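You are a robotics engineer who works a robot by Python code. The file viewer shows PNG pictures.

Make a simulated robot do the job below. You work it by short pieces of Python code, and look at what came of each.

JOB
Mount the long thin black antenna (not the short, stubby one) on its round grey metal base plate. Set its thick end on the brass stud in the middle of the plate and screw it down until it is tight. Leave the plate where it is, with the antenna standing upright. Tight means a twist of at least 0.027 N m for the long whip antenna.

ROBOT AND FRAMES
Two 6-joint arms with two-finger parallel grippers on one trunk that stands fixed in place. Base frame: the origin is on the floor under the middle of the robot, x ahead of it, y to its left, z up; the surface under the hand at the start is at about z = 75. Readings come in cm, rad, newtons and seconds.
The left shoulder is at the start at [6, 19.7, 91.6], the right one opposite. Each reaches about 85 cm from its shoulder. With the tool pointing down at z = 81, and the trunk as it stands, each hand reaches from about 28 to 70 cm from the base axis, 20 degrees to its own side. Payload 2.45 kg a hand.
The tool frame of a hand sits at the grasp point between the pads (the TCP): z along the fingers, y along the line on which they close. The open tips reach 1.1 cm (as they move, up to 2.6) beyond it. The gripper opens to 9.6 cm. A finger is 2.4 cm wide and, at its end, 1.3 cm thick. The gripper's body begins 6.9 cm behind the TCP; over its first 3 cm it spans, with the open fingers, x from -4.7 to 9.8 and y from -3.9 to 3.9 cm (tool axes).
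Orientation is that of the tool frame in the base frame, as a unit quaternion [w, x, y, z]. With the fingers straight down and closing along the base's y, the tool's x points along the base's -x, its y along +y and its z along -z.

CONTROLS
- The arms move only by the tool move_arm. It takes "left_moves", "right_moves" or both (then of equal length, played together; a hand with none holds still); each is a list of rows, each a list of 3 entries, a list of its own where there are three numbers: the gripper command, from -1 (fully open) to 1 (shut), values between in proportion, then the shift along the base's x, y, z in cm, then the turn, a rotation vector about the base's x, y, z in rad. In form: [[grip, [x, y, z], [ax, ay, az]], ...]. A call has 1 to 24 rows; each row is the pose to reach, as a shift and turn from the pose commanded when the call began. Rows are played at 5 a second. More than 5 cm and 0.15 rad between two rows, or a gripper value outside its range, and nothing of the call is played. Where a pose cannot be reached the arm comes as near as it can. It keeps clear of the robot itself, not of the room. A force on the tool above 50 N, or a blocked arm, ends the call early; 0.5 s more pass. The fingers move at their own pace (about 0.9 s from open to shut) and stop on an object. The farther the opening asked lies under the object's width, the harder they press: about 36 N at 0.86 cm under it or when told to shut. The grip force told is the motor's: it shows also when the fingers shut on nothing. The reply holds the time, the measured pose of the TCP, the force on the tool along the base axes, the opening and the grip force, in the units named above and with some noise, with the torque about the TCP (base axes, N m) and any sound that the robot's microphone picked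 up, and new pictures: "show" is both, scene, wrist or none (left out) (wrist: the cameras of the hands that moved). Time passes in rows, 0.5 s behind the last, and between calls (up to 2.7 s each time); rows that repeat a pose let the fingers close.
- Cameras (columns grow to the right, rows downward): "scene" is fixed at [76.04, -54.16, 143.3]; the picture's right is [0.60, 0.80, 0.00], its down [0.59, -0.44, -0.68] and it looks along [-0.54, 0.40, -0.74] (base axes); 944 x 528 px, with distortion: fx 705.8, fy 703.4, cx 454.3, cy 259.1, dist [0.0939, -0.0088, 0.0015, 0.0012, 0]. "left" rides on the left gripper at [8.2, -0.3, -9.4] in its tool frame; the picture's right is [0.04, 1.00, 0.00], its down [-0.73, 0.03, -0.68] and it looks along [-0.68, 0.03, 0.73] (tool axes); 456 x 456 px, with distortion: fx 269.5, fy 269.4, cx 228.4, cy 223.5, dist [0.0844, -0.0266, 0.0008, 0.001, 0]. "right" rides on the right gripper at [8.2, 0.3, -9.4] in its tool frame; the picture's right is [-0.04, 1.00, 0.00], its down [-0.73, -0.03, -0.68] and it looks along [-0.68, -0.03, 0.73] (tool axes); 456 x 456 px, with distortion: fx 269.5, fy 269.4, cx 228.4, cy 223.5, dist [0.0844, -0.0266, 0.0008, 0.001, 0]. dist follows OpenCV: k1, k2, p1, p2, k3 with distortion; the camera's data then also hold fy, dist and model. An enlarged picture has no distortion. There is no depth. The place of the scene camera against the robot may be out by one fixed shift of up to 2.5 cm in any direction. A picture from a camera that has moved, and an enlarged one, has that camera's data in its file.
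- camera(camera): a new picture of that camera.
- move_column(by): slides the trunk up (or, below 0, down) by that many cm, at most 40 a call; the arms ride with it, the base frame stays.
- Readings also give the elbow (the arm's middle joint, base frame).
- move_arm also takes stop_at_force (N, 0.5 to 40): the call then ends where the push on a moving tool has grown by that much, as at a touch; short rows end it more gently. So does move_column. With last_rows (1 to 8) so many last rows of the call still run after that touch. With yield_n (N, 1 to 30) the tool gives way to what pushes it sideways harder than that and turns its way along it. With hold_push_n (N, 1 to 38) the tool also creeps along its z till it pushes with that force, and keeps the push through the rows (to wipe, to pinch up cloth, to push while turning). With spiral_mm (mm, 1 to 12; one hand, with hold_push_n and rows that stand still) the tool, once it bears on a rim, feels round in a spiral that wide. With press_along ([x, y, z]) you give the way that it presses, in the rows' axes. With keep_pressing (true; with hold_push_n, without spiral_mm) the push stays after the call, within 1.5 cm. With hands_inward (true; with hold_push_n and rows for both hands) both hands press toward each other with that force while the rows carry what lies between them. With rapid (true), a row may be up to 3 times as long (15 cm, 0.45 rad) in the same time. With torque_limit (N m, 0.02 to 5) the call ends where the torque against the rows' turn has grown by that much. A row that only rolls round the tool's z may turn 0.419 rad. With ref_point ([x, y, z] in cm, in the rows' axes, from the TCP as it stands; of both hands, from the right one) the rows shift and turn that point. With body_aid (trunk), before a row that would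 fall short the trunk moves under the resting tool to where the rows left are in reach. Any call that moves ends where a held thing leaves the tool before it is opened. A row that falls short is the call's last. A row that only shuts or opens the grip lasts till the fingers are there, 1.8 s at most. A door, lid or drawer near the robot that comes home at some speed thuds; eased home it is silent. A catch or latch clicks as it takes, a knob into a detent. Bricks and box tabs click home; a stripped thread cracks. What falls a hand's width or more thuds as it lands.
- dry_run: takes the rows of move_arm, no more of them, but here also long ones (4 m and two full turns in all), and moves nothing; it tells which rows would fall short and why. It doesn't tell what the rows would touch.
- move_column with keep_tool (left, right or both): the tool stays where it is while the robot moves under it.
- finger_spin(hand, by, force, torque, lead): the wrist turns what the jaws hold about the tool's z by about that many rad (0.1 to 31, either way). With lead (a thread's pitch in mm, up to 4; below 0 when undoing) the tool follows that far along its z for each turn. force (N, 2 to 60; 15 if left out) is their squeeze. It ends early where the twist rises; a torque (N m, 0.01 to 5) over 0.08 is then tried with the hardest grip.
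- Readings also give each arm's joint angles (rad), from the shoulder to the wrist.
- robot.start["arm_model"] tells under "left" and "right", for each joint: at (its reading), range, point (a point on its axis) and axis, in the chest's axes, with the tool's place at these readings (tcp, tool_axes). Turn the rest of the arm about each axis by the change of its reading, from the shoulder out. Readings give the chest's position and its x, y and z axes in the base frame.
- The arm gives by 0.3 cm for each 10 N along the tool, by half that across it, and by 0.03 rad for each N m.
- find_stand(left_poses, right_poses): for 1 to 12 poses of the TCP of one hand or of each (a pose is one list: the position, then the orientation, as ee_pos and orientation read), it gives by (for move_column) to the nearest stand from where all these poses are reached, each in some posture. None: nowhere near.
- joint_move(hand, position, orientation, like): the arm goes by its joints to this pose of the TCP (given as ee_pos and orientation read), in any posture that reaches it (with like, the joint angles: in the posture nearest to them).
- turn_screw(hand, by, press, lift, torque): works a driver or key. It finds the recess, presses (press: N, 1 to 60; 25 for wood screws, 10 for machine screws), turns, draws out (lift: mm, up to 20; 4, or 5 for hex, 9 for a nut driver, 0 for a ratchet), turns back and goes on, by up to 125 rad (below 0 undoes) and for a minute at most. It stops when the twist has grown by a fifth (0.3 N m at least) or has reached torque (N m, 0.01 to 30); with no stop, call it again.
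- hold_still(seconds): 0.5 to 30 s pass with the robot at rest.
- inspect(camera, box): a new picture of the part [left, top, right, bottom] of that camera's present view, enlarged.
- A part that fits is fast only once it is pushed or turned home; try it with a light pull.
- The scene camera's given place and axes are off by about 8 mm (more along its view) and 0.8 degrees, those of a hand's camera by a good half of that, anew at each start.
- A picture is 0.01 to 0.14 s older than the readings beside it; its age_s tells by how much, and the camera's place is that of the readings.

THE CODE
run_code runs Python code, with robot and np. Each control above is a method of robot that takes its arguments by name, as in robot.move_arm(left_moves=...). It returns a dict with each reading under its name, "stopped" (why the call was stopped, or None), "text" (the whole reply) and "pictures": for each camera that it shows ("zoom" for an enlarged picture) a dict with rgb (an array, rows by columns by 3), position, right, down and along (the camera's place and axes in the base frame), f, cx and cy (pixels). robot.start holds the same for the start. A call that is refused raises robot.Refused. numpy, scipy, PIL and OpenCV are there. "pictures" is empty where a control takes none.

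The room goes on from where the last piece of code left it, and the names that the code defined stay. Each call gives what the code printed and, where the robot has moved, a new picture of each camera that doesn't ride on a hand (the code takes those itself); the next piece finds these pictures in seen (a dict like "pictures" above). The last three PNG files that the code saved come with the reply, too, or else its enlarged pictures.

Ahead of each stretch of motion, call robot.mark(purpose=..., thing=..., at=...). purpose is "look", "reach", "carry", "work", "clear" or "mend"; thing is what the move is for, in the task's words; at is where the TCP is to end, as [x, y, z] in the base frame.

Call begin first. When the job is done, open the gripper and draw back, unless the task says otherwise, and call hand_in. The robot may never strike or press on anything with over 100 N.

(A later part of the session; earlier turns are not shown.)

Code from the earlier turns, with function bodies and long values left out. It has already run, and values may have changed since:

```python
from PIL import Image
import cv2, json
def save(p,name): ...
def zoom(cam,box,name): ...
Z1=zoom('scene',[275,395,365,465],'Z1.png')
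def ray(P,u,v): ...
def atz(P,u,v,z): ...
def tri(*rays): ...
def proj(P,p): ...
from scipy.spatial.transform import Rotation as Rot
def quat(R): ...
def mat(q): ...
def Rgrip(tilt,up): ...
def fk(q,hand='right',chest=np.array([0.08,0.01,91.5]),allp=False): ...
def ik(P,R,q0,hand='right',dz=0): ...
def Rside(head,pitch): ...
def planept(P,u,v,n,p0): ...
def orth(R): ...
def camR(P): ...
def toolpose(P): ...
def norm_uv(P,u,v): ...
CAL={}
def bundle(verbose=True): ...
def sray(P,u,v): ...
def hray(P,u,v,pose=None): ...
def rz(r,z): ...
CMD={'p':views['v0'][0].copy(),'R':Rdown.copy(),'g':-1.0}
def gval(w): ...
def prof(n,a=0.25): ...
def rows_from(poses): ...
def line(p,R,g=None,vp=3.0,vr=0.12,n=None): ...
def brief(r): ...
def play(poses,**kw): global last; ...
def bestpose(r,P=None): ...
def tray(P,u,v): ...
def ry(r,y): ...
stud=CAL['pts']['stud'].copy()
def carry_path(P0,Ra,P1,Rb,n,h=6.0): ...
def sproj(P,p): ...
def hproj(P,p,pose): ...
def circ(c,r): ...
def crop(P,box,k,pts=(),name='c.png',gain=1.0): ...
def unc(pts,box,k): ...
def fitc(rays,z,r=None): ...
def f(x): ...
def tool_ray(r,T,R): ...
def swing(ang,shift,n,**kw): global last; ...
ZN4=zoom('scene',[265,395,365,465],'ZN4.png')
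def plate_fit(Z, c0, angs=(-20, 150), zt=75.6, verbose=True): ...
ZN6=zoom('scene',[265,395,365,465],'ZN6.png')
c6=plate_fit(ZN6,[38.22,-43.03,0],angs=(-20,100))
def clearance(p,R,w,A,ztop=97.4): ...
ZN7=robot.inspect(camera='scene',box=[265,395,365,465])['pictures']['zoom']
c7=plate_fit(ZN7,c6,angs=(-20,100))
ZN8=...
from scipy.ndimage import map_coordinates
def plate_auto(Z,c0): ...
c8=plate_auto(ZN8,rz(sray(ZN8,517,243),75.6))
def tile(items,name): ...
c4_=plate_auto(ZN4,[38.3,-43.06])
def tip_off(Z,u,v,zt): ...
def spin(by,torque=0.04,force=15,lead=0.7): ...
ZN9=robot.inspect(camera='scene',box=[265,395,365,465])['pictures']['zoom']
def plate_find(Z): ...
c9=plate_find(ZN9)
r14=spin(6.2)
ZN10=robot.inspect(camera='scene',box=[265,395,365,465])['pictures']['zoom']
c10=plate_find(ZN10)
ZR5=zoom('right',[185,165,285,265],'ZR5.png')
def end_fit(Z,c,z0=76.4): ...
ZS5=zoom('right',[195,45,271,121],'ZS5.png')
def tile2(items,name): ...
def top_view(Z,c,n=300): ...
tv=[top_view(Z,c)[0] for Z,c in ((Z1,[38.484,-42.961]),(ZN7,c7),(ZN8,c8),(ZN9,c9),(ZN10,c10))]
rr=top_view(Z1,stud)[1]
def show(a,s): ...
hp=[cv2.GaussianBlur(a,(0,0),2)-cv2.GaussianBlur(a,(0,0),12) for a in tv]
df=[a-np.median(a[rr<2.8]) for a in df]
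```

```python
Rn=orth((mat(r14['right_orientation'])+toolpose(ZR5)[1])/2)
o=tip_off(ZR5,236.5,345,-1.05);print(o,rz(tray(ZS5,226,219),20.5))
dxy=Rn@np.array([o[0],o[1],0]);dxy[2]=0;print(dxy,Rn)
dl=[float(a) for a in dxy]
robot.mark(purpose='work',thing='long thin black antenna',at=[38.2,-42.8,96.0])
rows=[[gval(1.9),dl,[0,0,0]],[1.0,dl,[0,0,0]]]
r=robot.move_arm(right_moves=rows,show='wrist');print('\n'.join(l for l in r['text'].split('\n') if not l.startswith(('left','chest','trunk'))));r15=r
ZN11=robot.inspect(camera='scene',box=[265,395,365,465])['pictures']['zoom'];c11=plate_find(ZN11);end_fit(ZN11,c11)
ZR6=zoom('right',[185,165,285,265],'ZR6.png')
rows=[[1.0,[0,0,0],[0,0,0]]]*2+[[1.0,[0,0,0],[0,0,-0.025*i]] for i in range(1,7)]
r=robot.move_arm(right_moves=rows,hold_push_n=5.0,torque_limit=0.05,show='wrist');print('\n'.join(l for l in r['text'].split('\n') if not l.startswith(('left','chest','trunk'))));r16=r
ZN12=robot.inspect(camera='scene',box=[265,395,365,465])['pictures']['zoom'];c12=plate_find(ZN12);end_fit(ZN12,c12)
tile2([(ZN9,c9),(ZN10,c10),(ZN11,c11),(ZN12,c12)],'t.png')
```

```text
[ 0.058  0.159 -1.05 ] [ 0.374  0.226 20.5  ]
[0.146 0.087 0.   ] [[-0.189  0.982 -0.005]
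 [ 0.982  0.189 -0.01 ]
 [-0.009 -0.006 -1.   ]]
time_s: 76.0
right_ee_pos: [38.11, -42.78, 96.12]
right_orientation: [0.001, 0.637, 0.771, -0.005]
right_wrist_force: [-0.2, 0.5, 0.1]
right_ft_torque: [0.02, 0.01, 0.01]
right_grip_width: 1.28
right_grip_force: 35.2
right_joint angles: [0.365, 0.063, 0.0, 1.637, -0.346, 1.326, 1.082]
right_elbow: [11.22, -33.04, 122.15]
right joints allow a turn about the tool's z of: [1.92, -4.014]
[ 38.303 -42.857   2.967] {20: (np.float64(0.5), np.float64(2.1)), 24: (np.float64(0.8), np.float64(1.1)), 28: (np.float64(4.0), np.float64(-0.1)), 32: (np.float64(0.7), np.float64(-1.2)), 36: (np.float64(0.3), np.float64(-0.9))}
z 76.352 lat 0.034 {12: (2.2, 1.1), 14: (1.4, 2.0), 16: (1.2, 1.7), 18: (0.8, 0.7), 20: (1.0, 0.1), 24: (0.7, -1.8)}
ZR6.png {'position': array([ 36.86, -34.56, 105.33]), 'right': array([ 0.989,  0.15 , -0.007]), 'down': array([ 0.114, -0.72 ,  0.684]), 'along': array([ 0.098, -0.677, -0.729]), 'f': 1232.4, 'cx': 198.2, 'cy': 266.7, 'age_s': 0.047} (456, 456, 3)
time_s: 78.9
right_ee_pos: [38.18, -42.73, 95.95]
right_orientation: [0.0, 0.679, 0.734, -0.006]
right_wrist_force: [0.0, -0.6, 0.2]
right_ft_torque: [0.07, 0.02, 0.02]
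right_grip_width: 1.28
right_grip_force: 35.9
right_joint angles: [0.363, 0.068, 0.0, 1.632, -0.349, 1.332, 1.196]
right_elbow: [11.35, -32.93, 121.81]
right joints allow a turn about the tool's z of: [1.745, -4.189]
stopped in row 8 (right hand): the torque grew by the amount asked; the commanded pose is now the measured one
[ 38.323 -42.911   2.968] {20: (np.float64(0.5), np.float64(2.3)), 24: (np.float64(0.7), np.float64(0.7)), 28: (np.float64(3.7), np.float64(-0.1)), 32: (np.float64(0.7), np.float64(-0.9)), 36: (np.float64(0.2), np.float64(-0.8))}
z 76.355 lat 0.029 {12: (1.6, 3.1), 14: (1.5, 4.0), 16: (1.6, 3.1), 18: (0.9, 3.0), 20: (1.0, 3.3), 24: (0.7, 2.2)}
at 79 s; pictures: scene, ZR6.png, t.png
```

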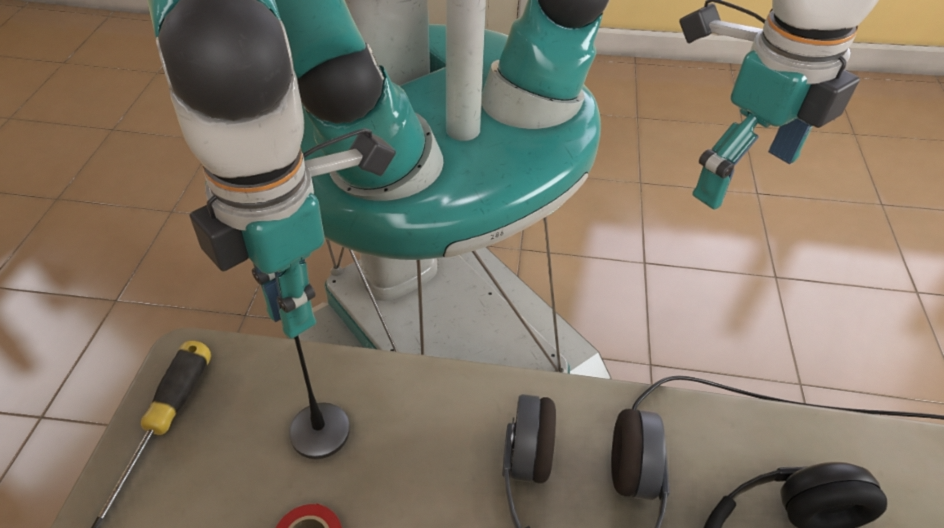

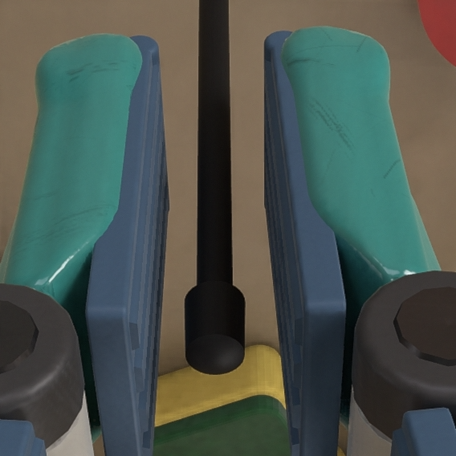

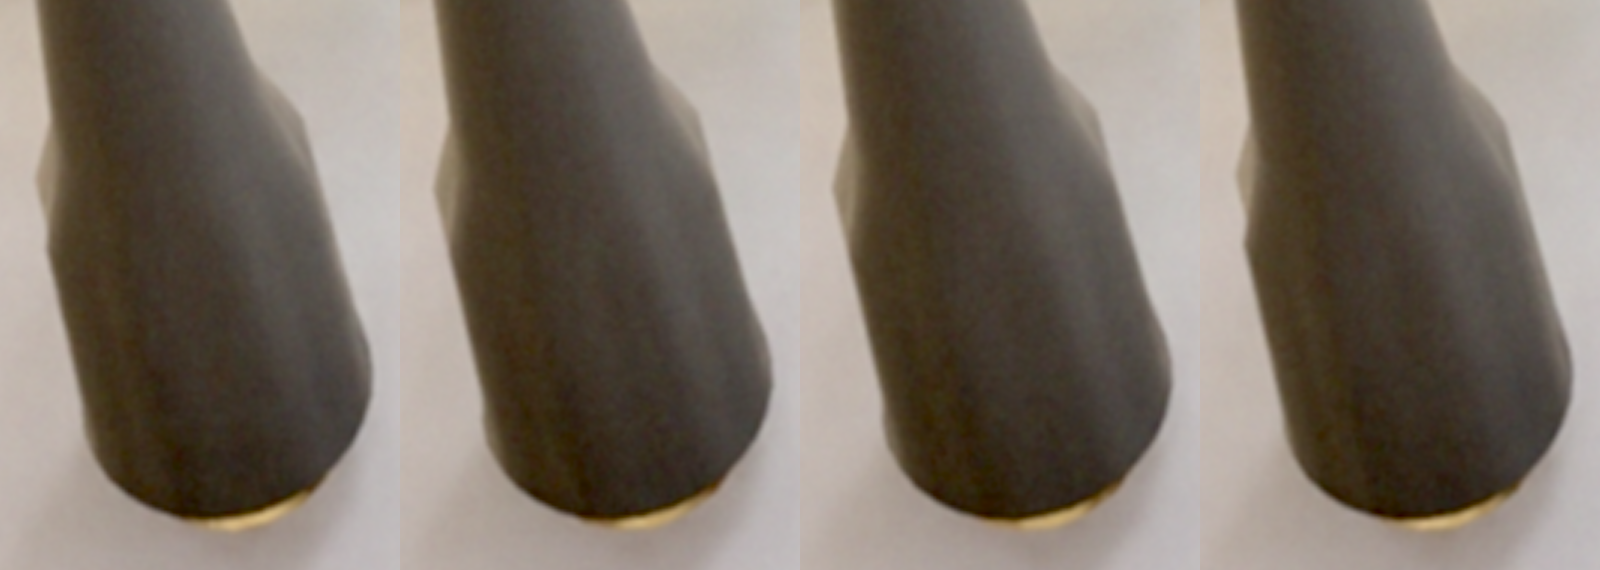

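```python
rows=[[1.0,[0,0,0],[0,0,0]]]*2+[[1.0,[0,0,0],[0,0,-0.015*i]] for i in range(1,9)]
r=robot.move_arm(right_moves=rows,hold_push_n=5.0,torque_limit=0.05,show='wrist');print('\n'.join(l for l in r['text'].split('\n') if not l.startswith(('left','chest','trunk'))));r17=r
print('turned',Rot.from_matrix(mat(r17['right_orientation'])@mat(r16['right_orientation']).T).as_rotvec())
ZN13=robot.inspect(camera='scene',box=[265,395,365,465])['pictures']['zoom'];c13=plate_find(ZN13);end_fit(ZN13,c13)
tile2([(ZN11,c11),(ZN12,c12),(ZN13,c13)],'t.png')
```

```text
time_s: 80.4
right_ee_pos: [38.22, -42.77, 96.01]
right_orientation: [-0.001, 0.685, 0.729, -0.005]
right_wrist_force: [0.0, 1.0, 0.9]
right_ft_torque: [0.05, 0.02, -0.01]
right_grip_width: 1.28
right_grip_force: 35.3
right_joint angles: [0.367, 0.068, 0.0, 1.63, -0.344, 1.332, 1.206]
right_elbow: [11.35, -32.93, 121.81]
right joints allow a turn about the tool's z of: [1.745, -4.189]
stopped in row 5 (right hand): the torque grew by the amount asked; the commanded pose is now the measured one
turned [ 0.003  0.    -0.016]
[ 38.306 -42.93    2.97 ] {20: (np.float64(0.5), np.float64(2.6)), 24: (np.float64(0.8), np.float64(1.4)), 28: (np.float64(3.7), np.float64(0.5)), 32: (np.float64(0.7), np.float64(-0.4)), 36: (np.float64(0.3), np.float64(-0.6))}
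z 76.349 lat 0.029 {12: (1.7, 3.8), 14: (1.9, 3.9), 16: (1.8, 2.3), 18: (0.5, 2.3), 20: (1.0, 4.3), 24: (0.8, 0.4)}
at 80 s; pictures: scene, t.png
```

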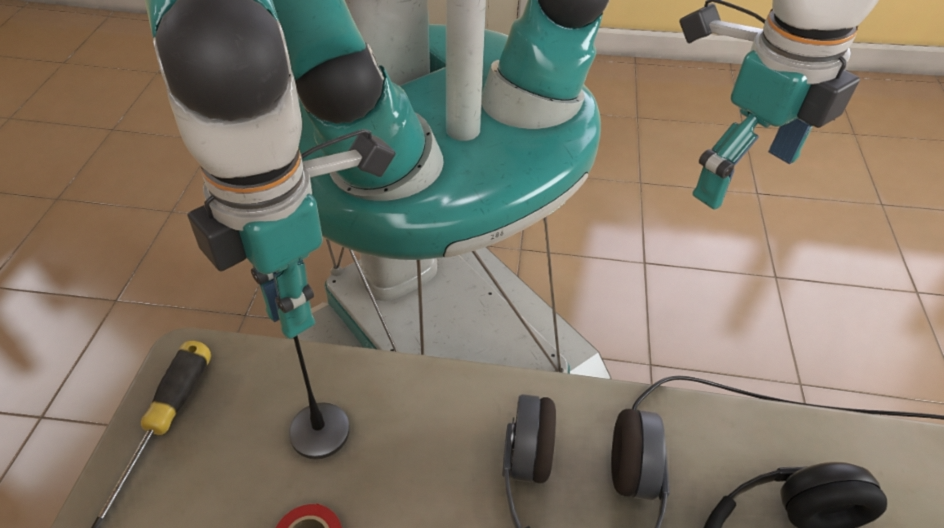

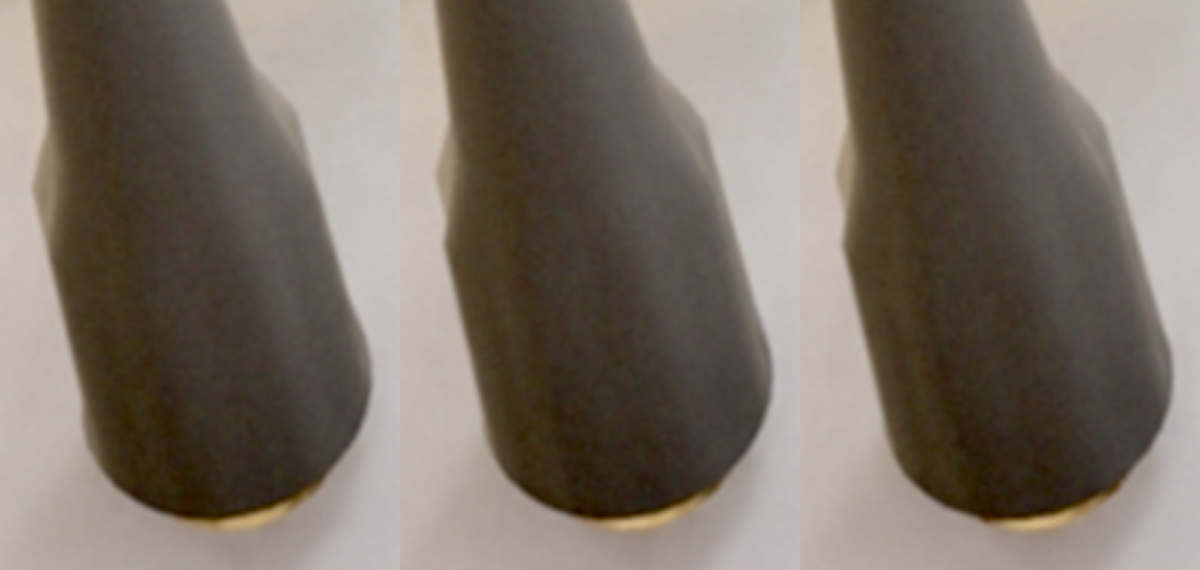

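```python
CMD.update(p=np.array(r17['right_ee_pos']),R=mat(r17['right_orientation']),g=1.0)
P0=CMD['p'].copy();P1=P0+np.array([-8,6,7.0]);c1=P0+[0,0,6];c2=P1+[4,-1,0]
A=np.array([38.2,-42.8]);path=[(gval(3.5),P0,CMD['R'])];cl=[]
for i,s in enumerate(prof(12)):
    p=(1-s)**3*P0+3*s*(1-s)**2*c1+3*s*s*(1-s)*c2+s**3*P1;Rr=Rot.from_rotvec([0,0,-0.08*(i+1)/12]).as_matrix()@CMD['R'];w=min(9.6,3.5+1.6*(i+1))
    path.append((gval(w),p,Rr));cl.append(min(clearance(p,Rr,w-1.5,A)))
print(cl)
t=robot.dry_run(right_moves=rows_from(path))['text'];print(t)
if 'every row' in t:
    robot.mark(purpose='clear',thing='long thin black antenna',at=[float(a) for a in P1])
    r=play(path,torque_limit=0.02,show='wrist');save(r['pictures']['right'],'R18.png')
    ZN14=zoom('scene',[265,395,365,465],'ZN14.png');c14=plate_find(ZN14);end_fit(ZN14,c14)
    ZF=zoom('scene',[140,270,400,500],'ZF.png')
```

```text
[1.8, 2.5, 3.1, 3.2, 2.7, 2.6, 3.1, 3.9, 4.6, 5.1, 5.4, 5.4]
every row is in reach
stopped None | t 83.9 pos [30.14, -36.84, 103.14] F [-0.1, -0.5, -1.1] M [-0.02, -0.03, 0.01] w 9.59 gf 0.0 q [0.178, -0.22, 0.0, 1.772, -0.353, 1.531, 1.421] chest [0.08, 0.01, 91.5]
   err pos [-0.08 -0.07  0.13] rot [-0.002 -0.004 -0.006]
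ZN14.png {'position': array([ 76.04, -54.16, 143.3 ]), 'right': array([0.596, 0.803, 0.   ]), 'down': array([ 0.593, -0.44 , -0.675]), 'along': array([-0.542,  0.402, -0.738]), 'f': 5306.9, 'cx': 1509.7, 'cy': -1014.3, 'age_s': 0.023} (523, 944, 3)
[ 38.311 -42.928   2.968] {20: (np.float64(0.4), np.float64(2.6)), 24: (np.float64(0.8), np.float64(1.5)), 28: (np.float64(3.8), np.float64(0.5)), 32: (np.float64(0.8), np.float64(-0.5)), 36: (np.float64(0.3), np.float64(-0.6))}
z 76.359 lat 0.033 {12: (0.2, 8.4), 14: (0.7, 3.5), 16: (0.9, 1.2), 18: (0.3, -8.3), 20: (0.6, 6.4), 24: (0.2, 0.2)}
ZF.png {'position': array([ 76.04, -54.16, 143.3 ]), 'right': array([0.596, 0.803, 0.   ]), 'down': array([ 0.593, -0.44 , -0.675]), 'along': array([-0.542,  0.402, -0.738]), 'f': 1618.0, 'cx': 888.0, 'cy': -24.3, 'age_s': 0.023} (523, 944, 3)
at 84 s; pictures: scene, R18.png, ZN14.png, ZF.png
```

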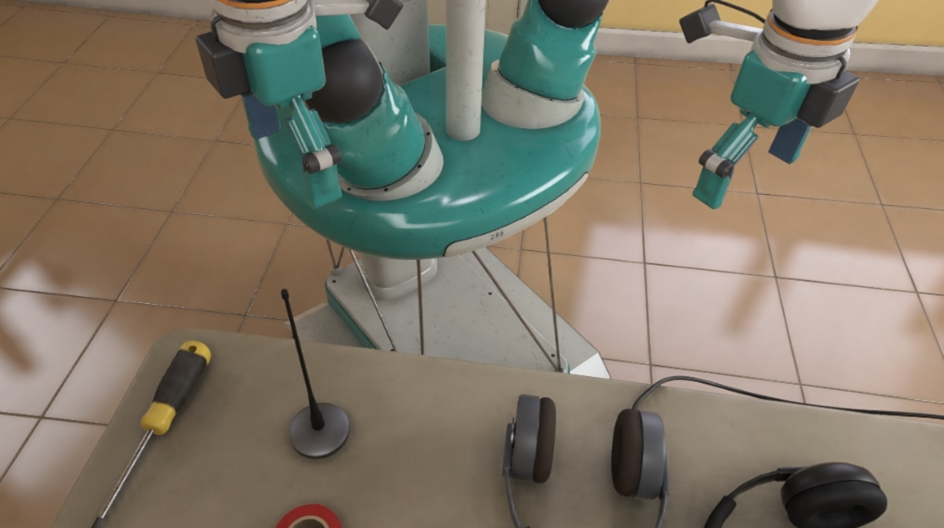

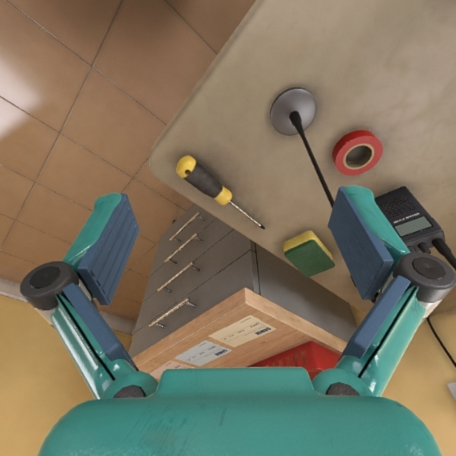

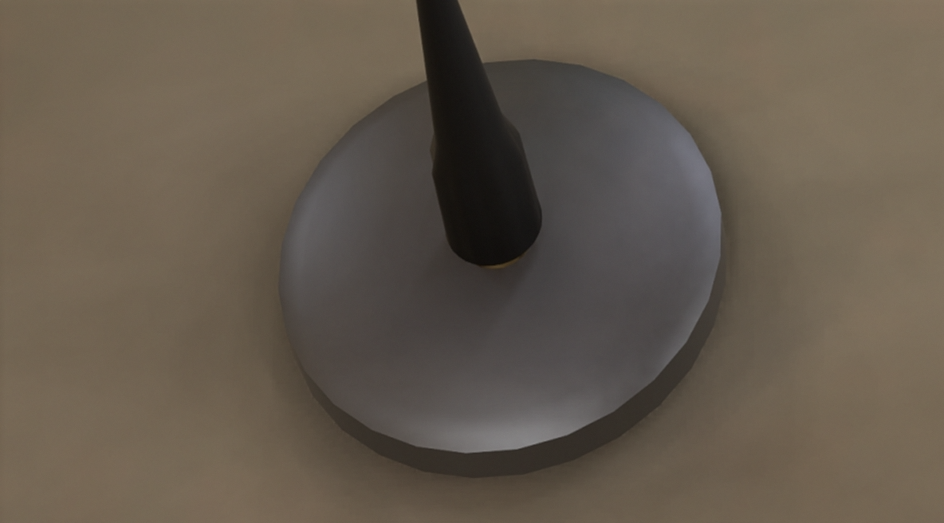

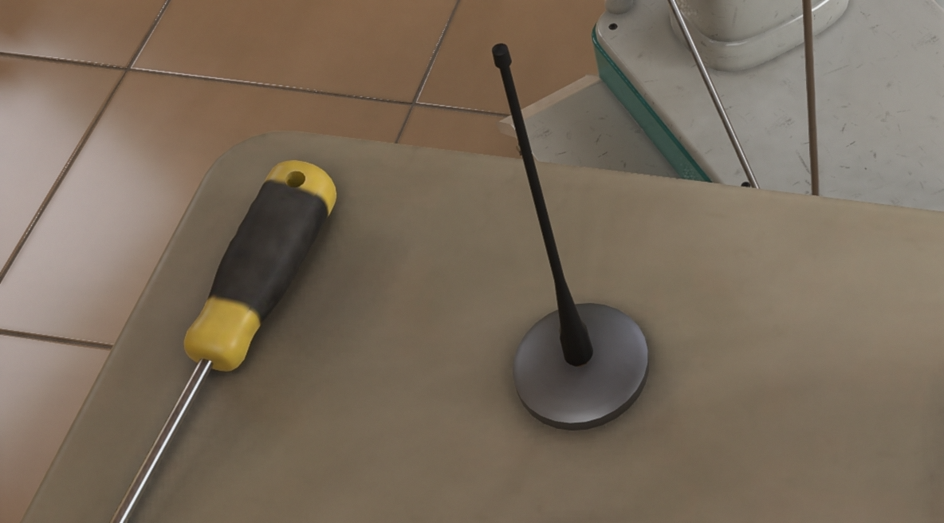

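Request:
hand_in()

```text
Handed in.
```

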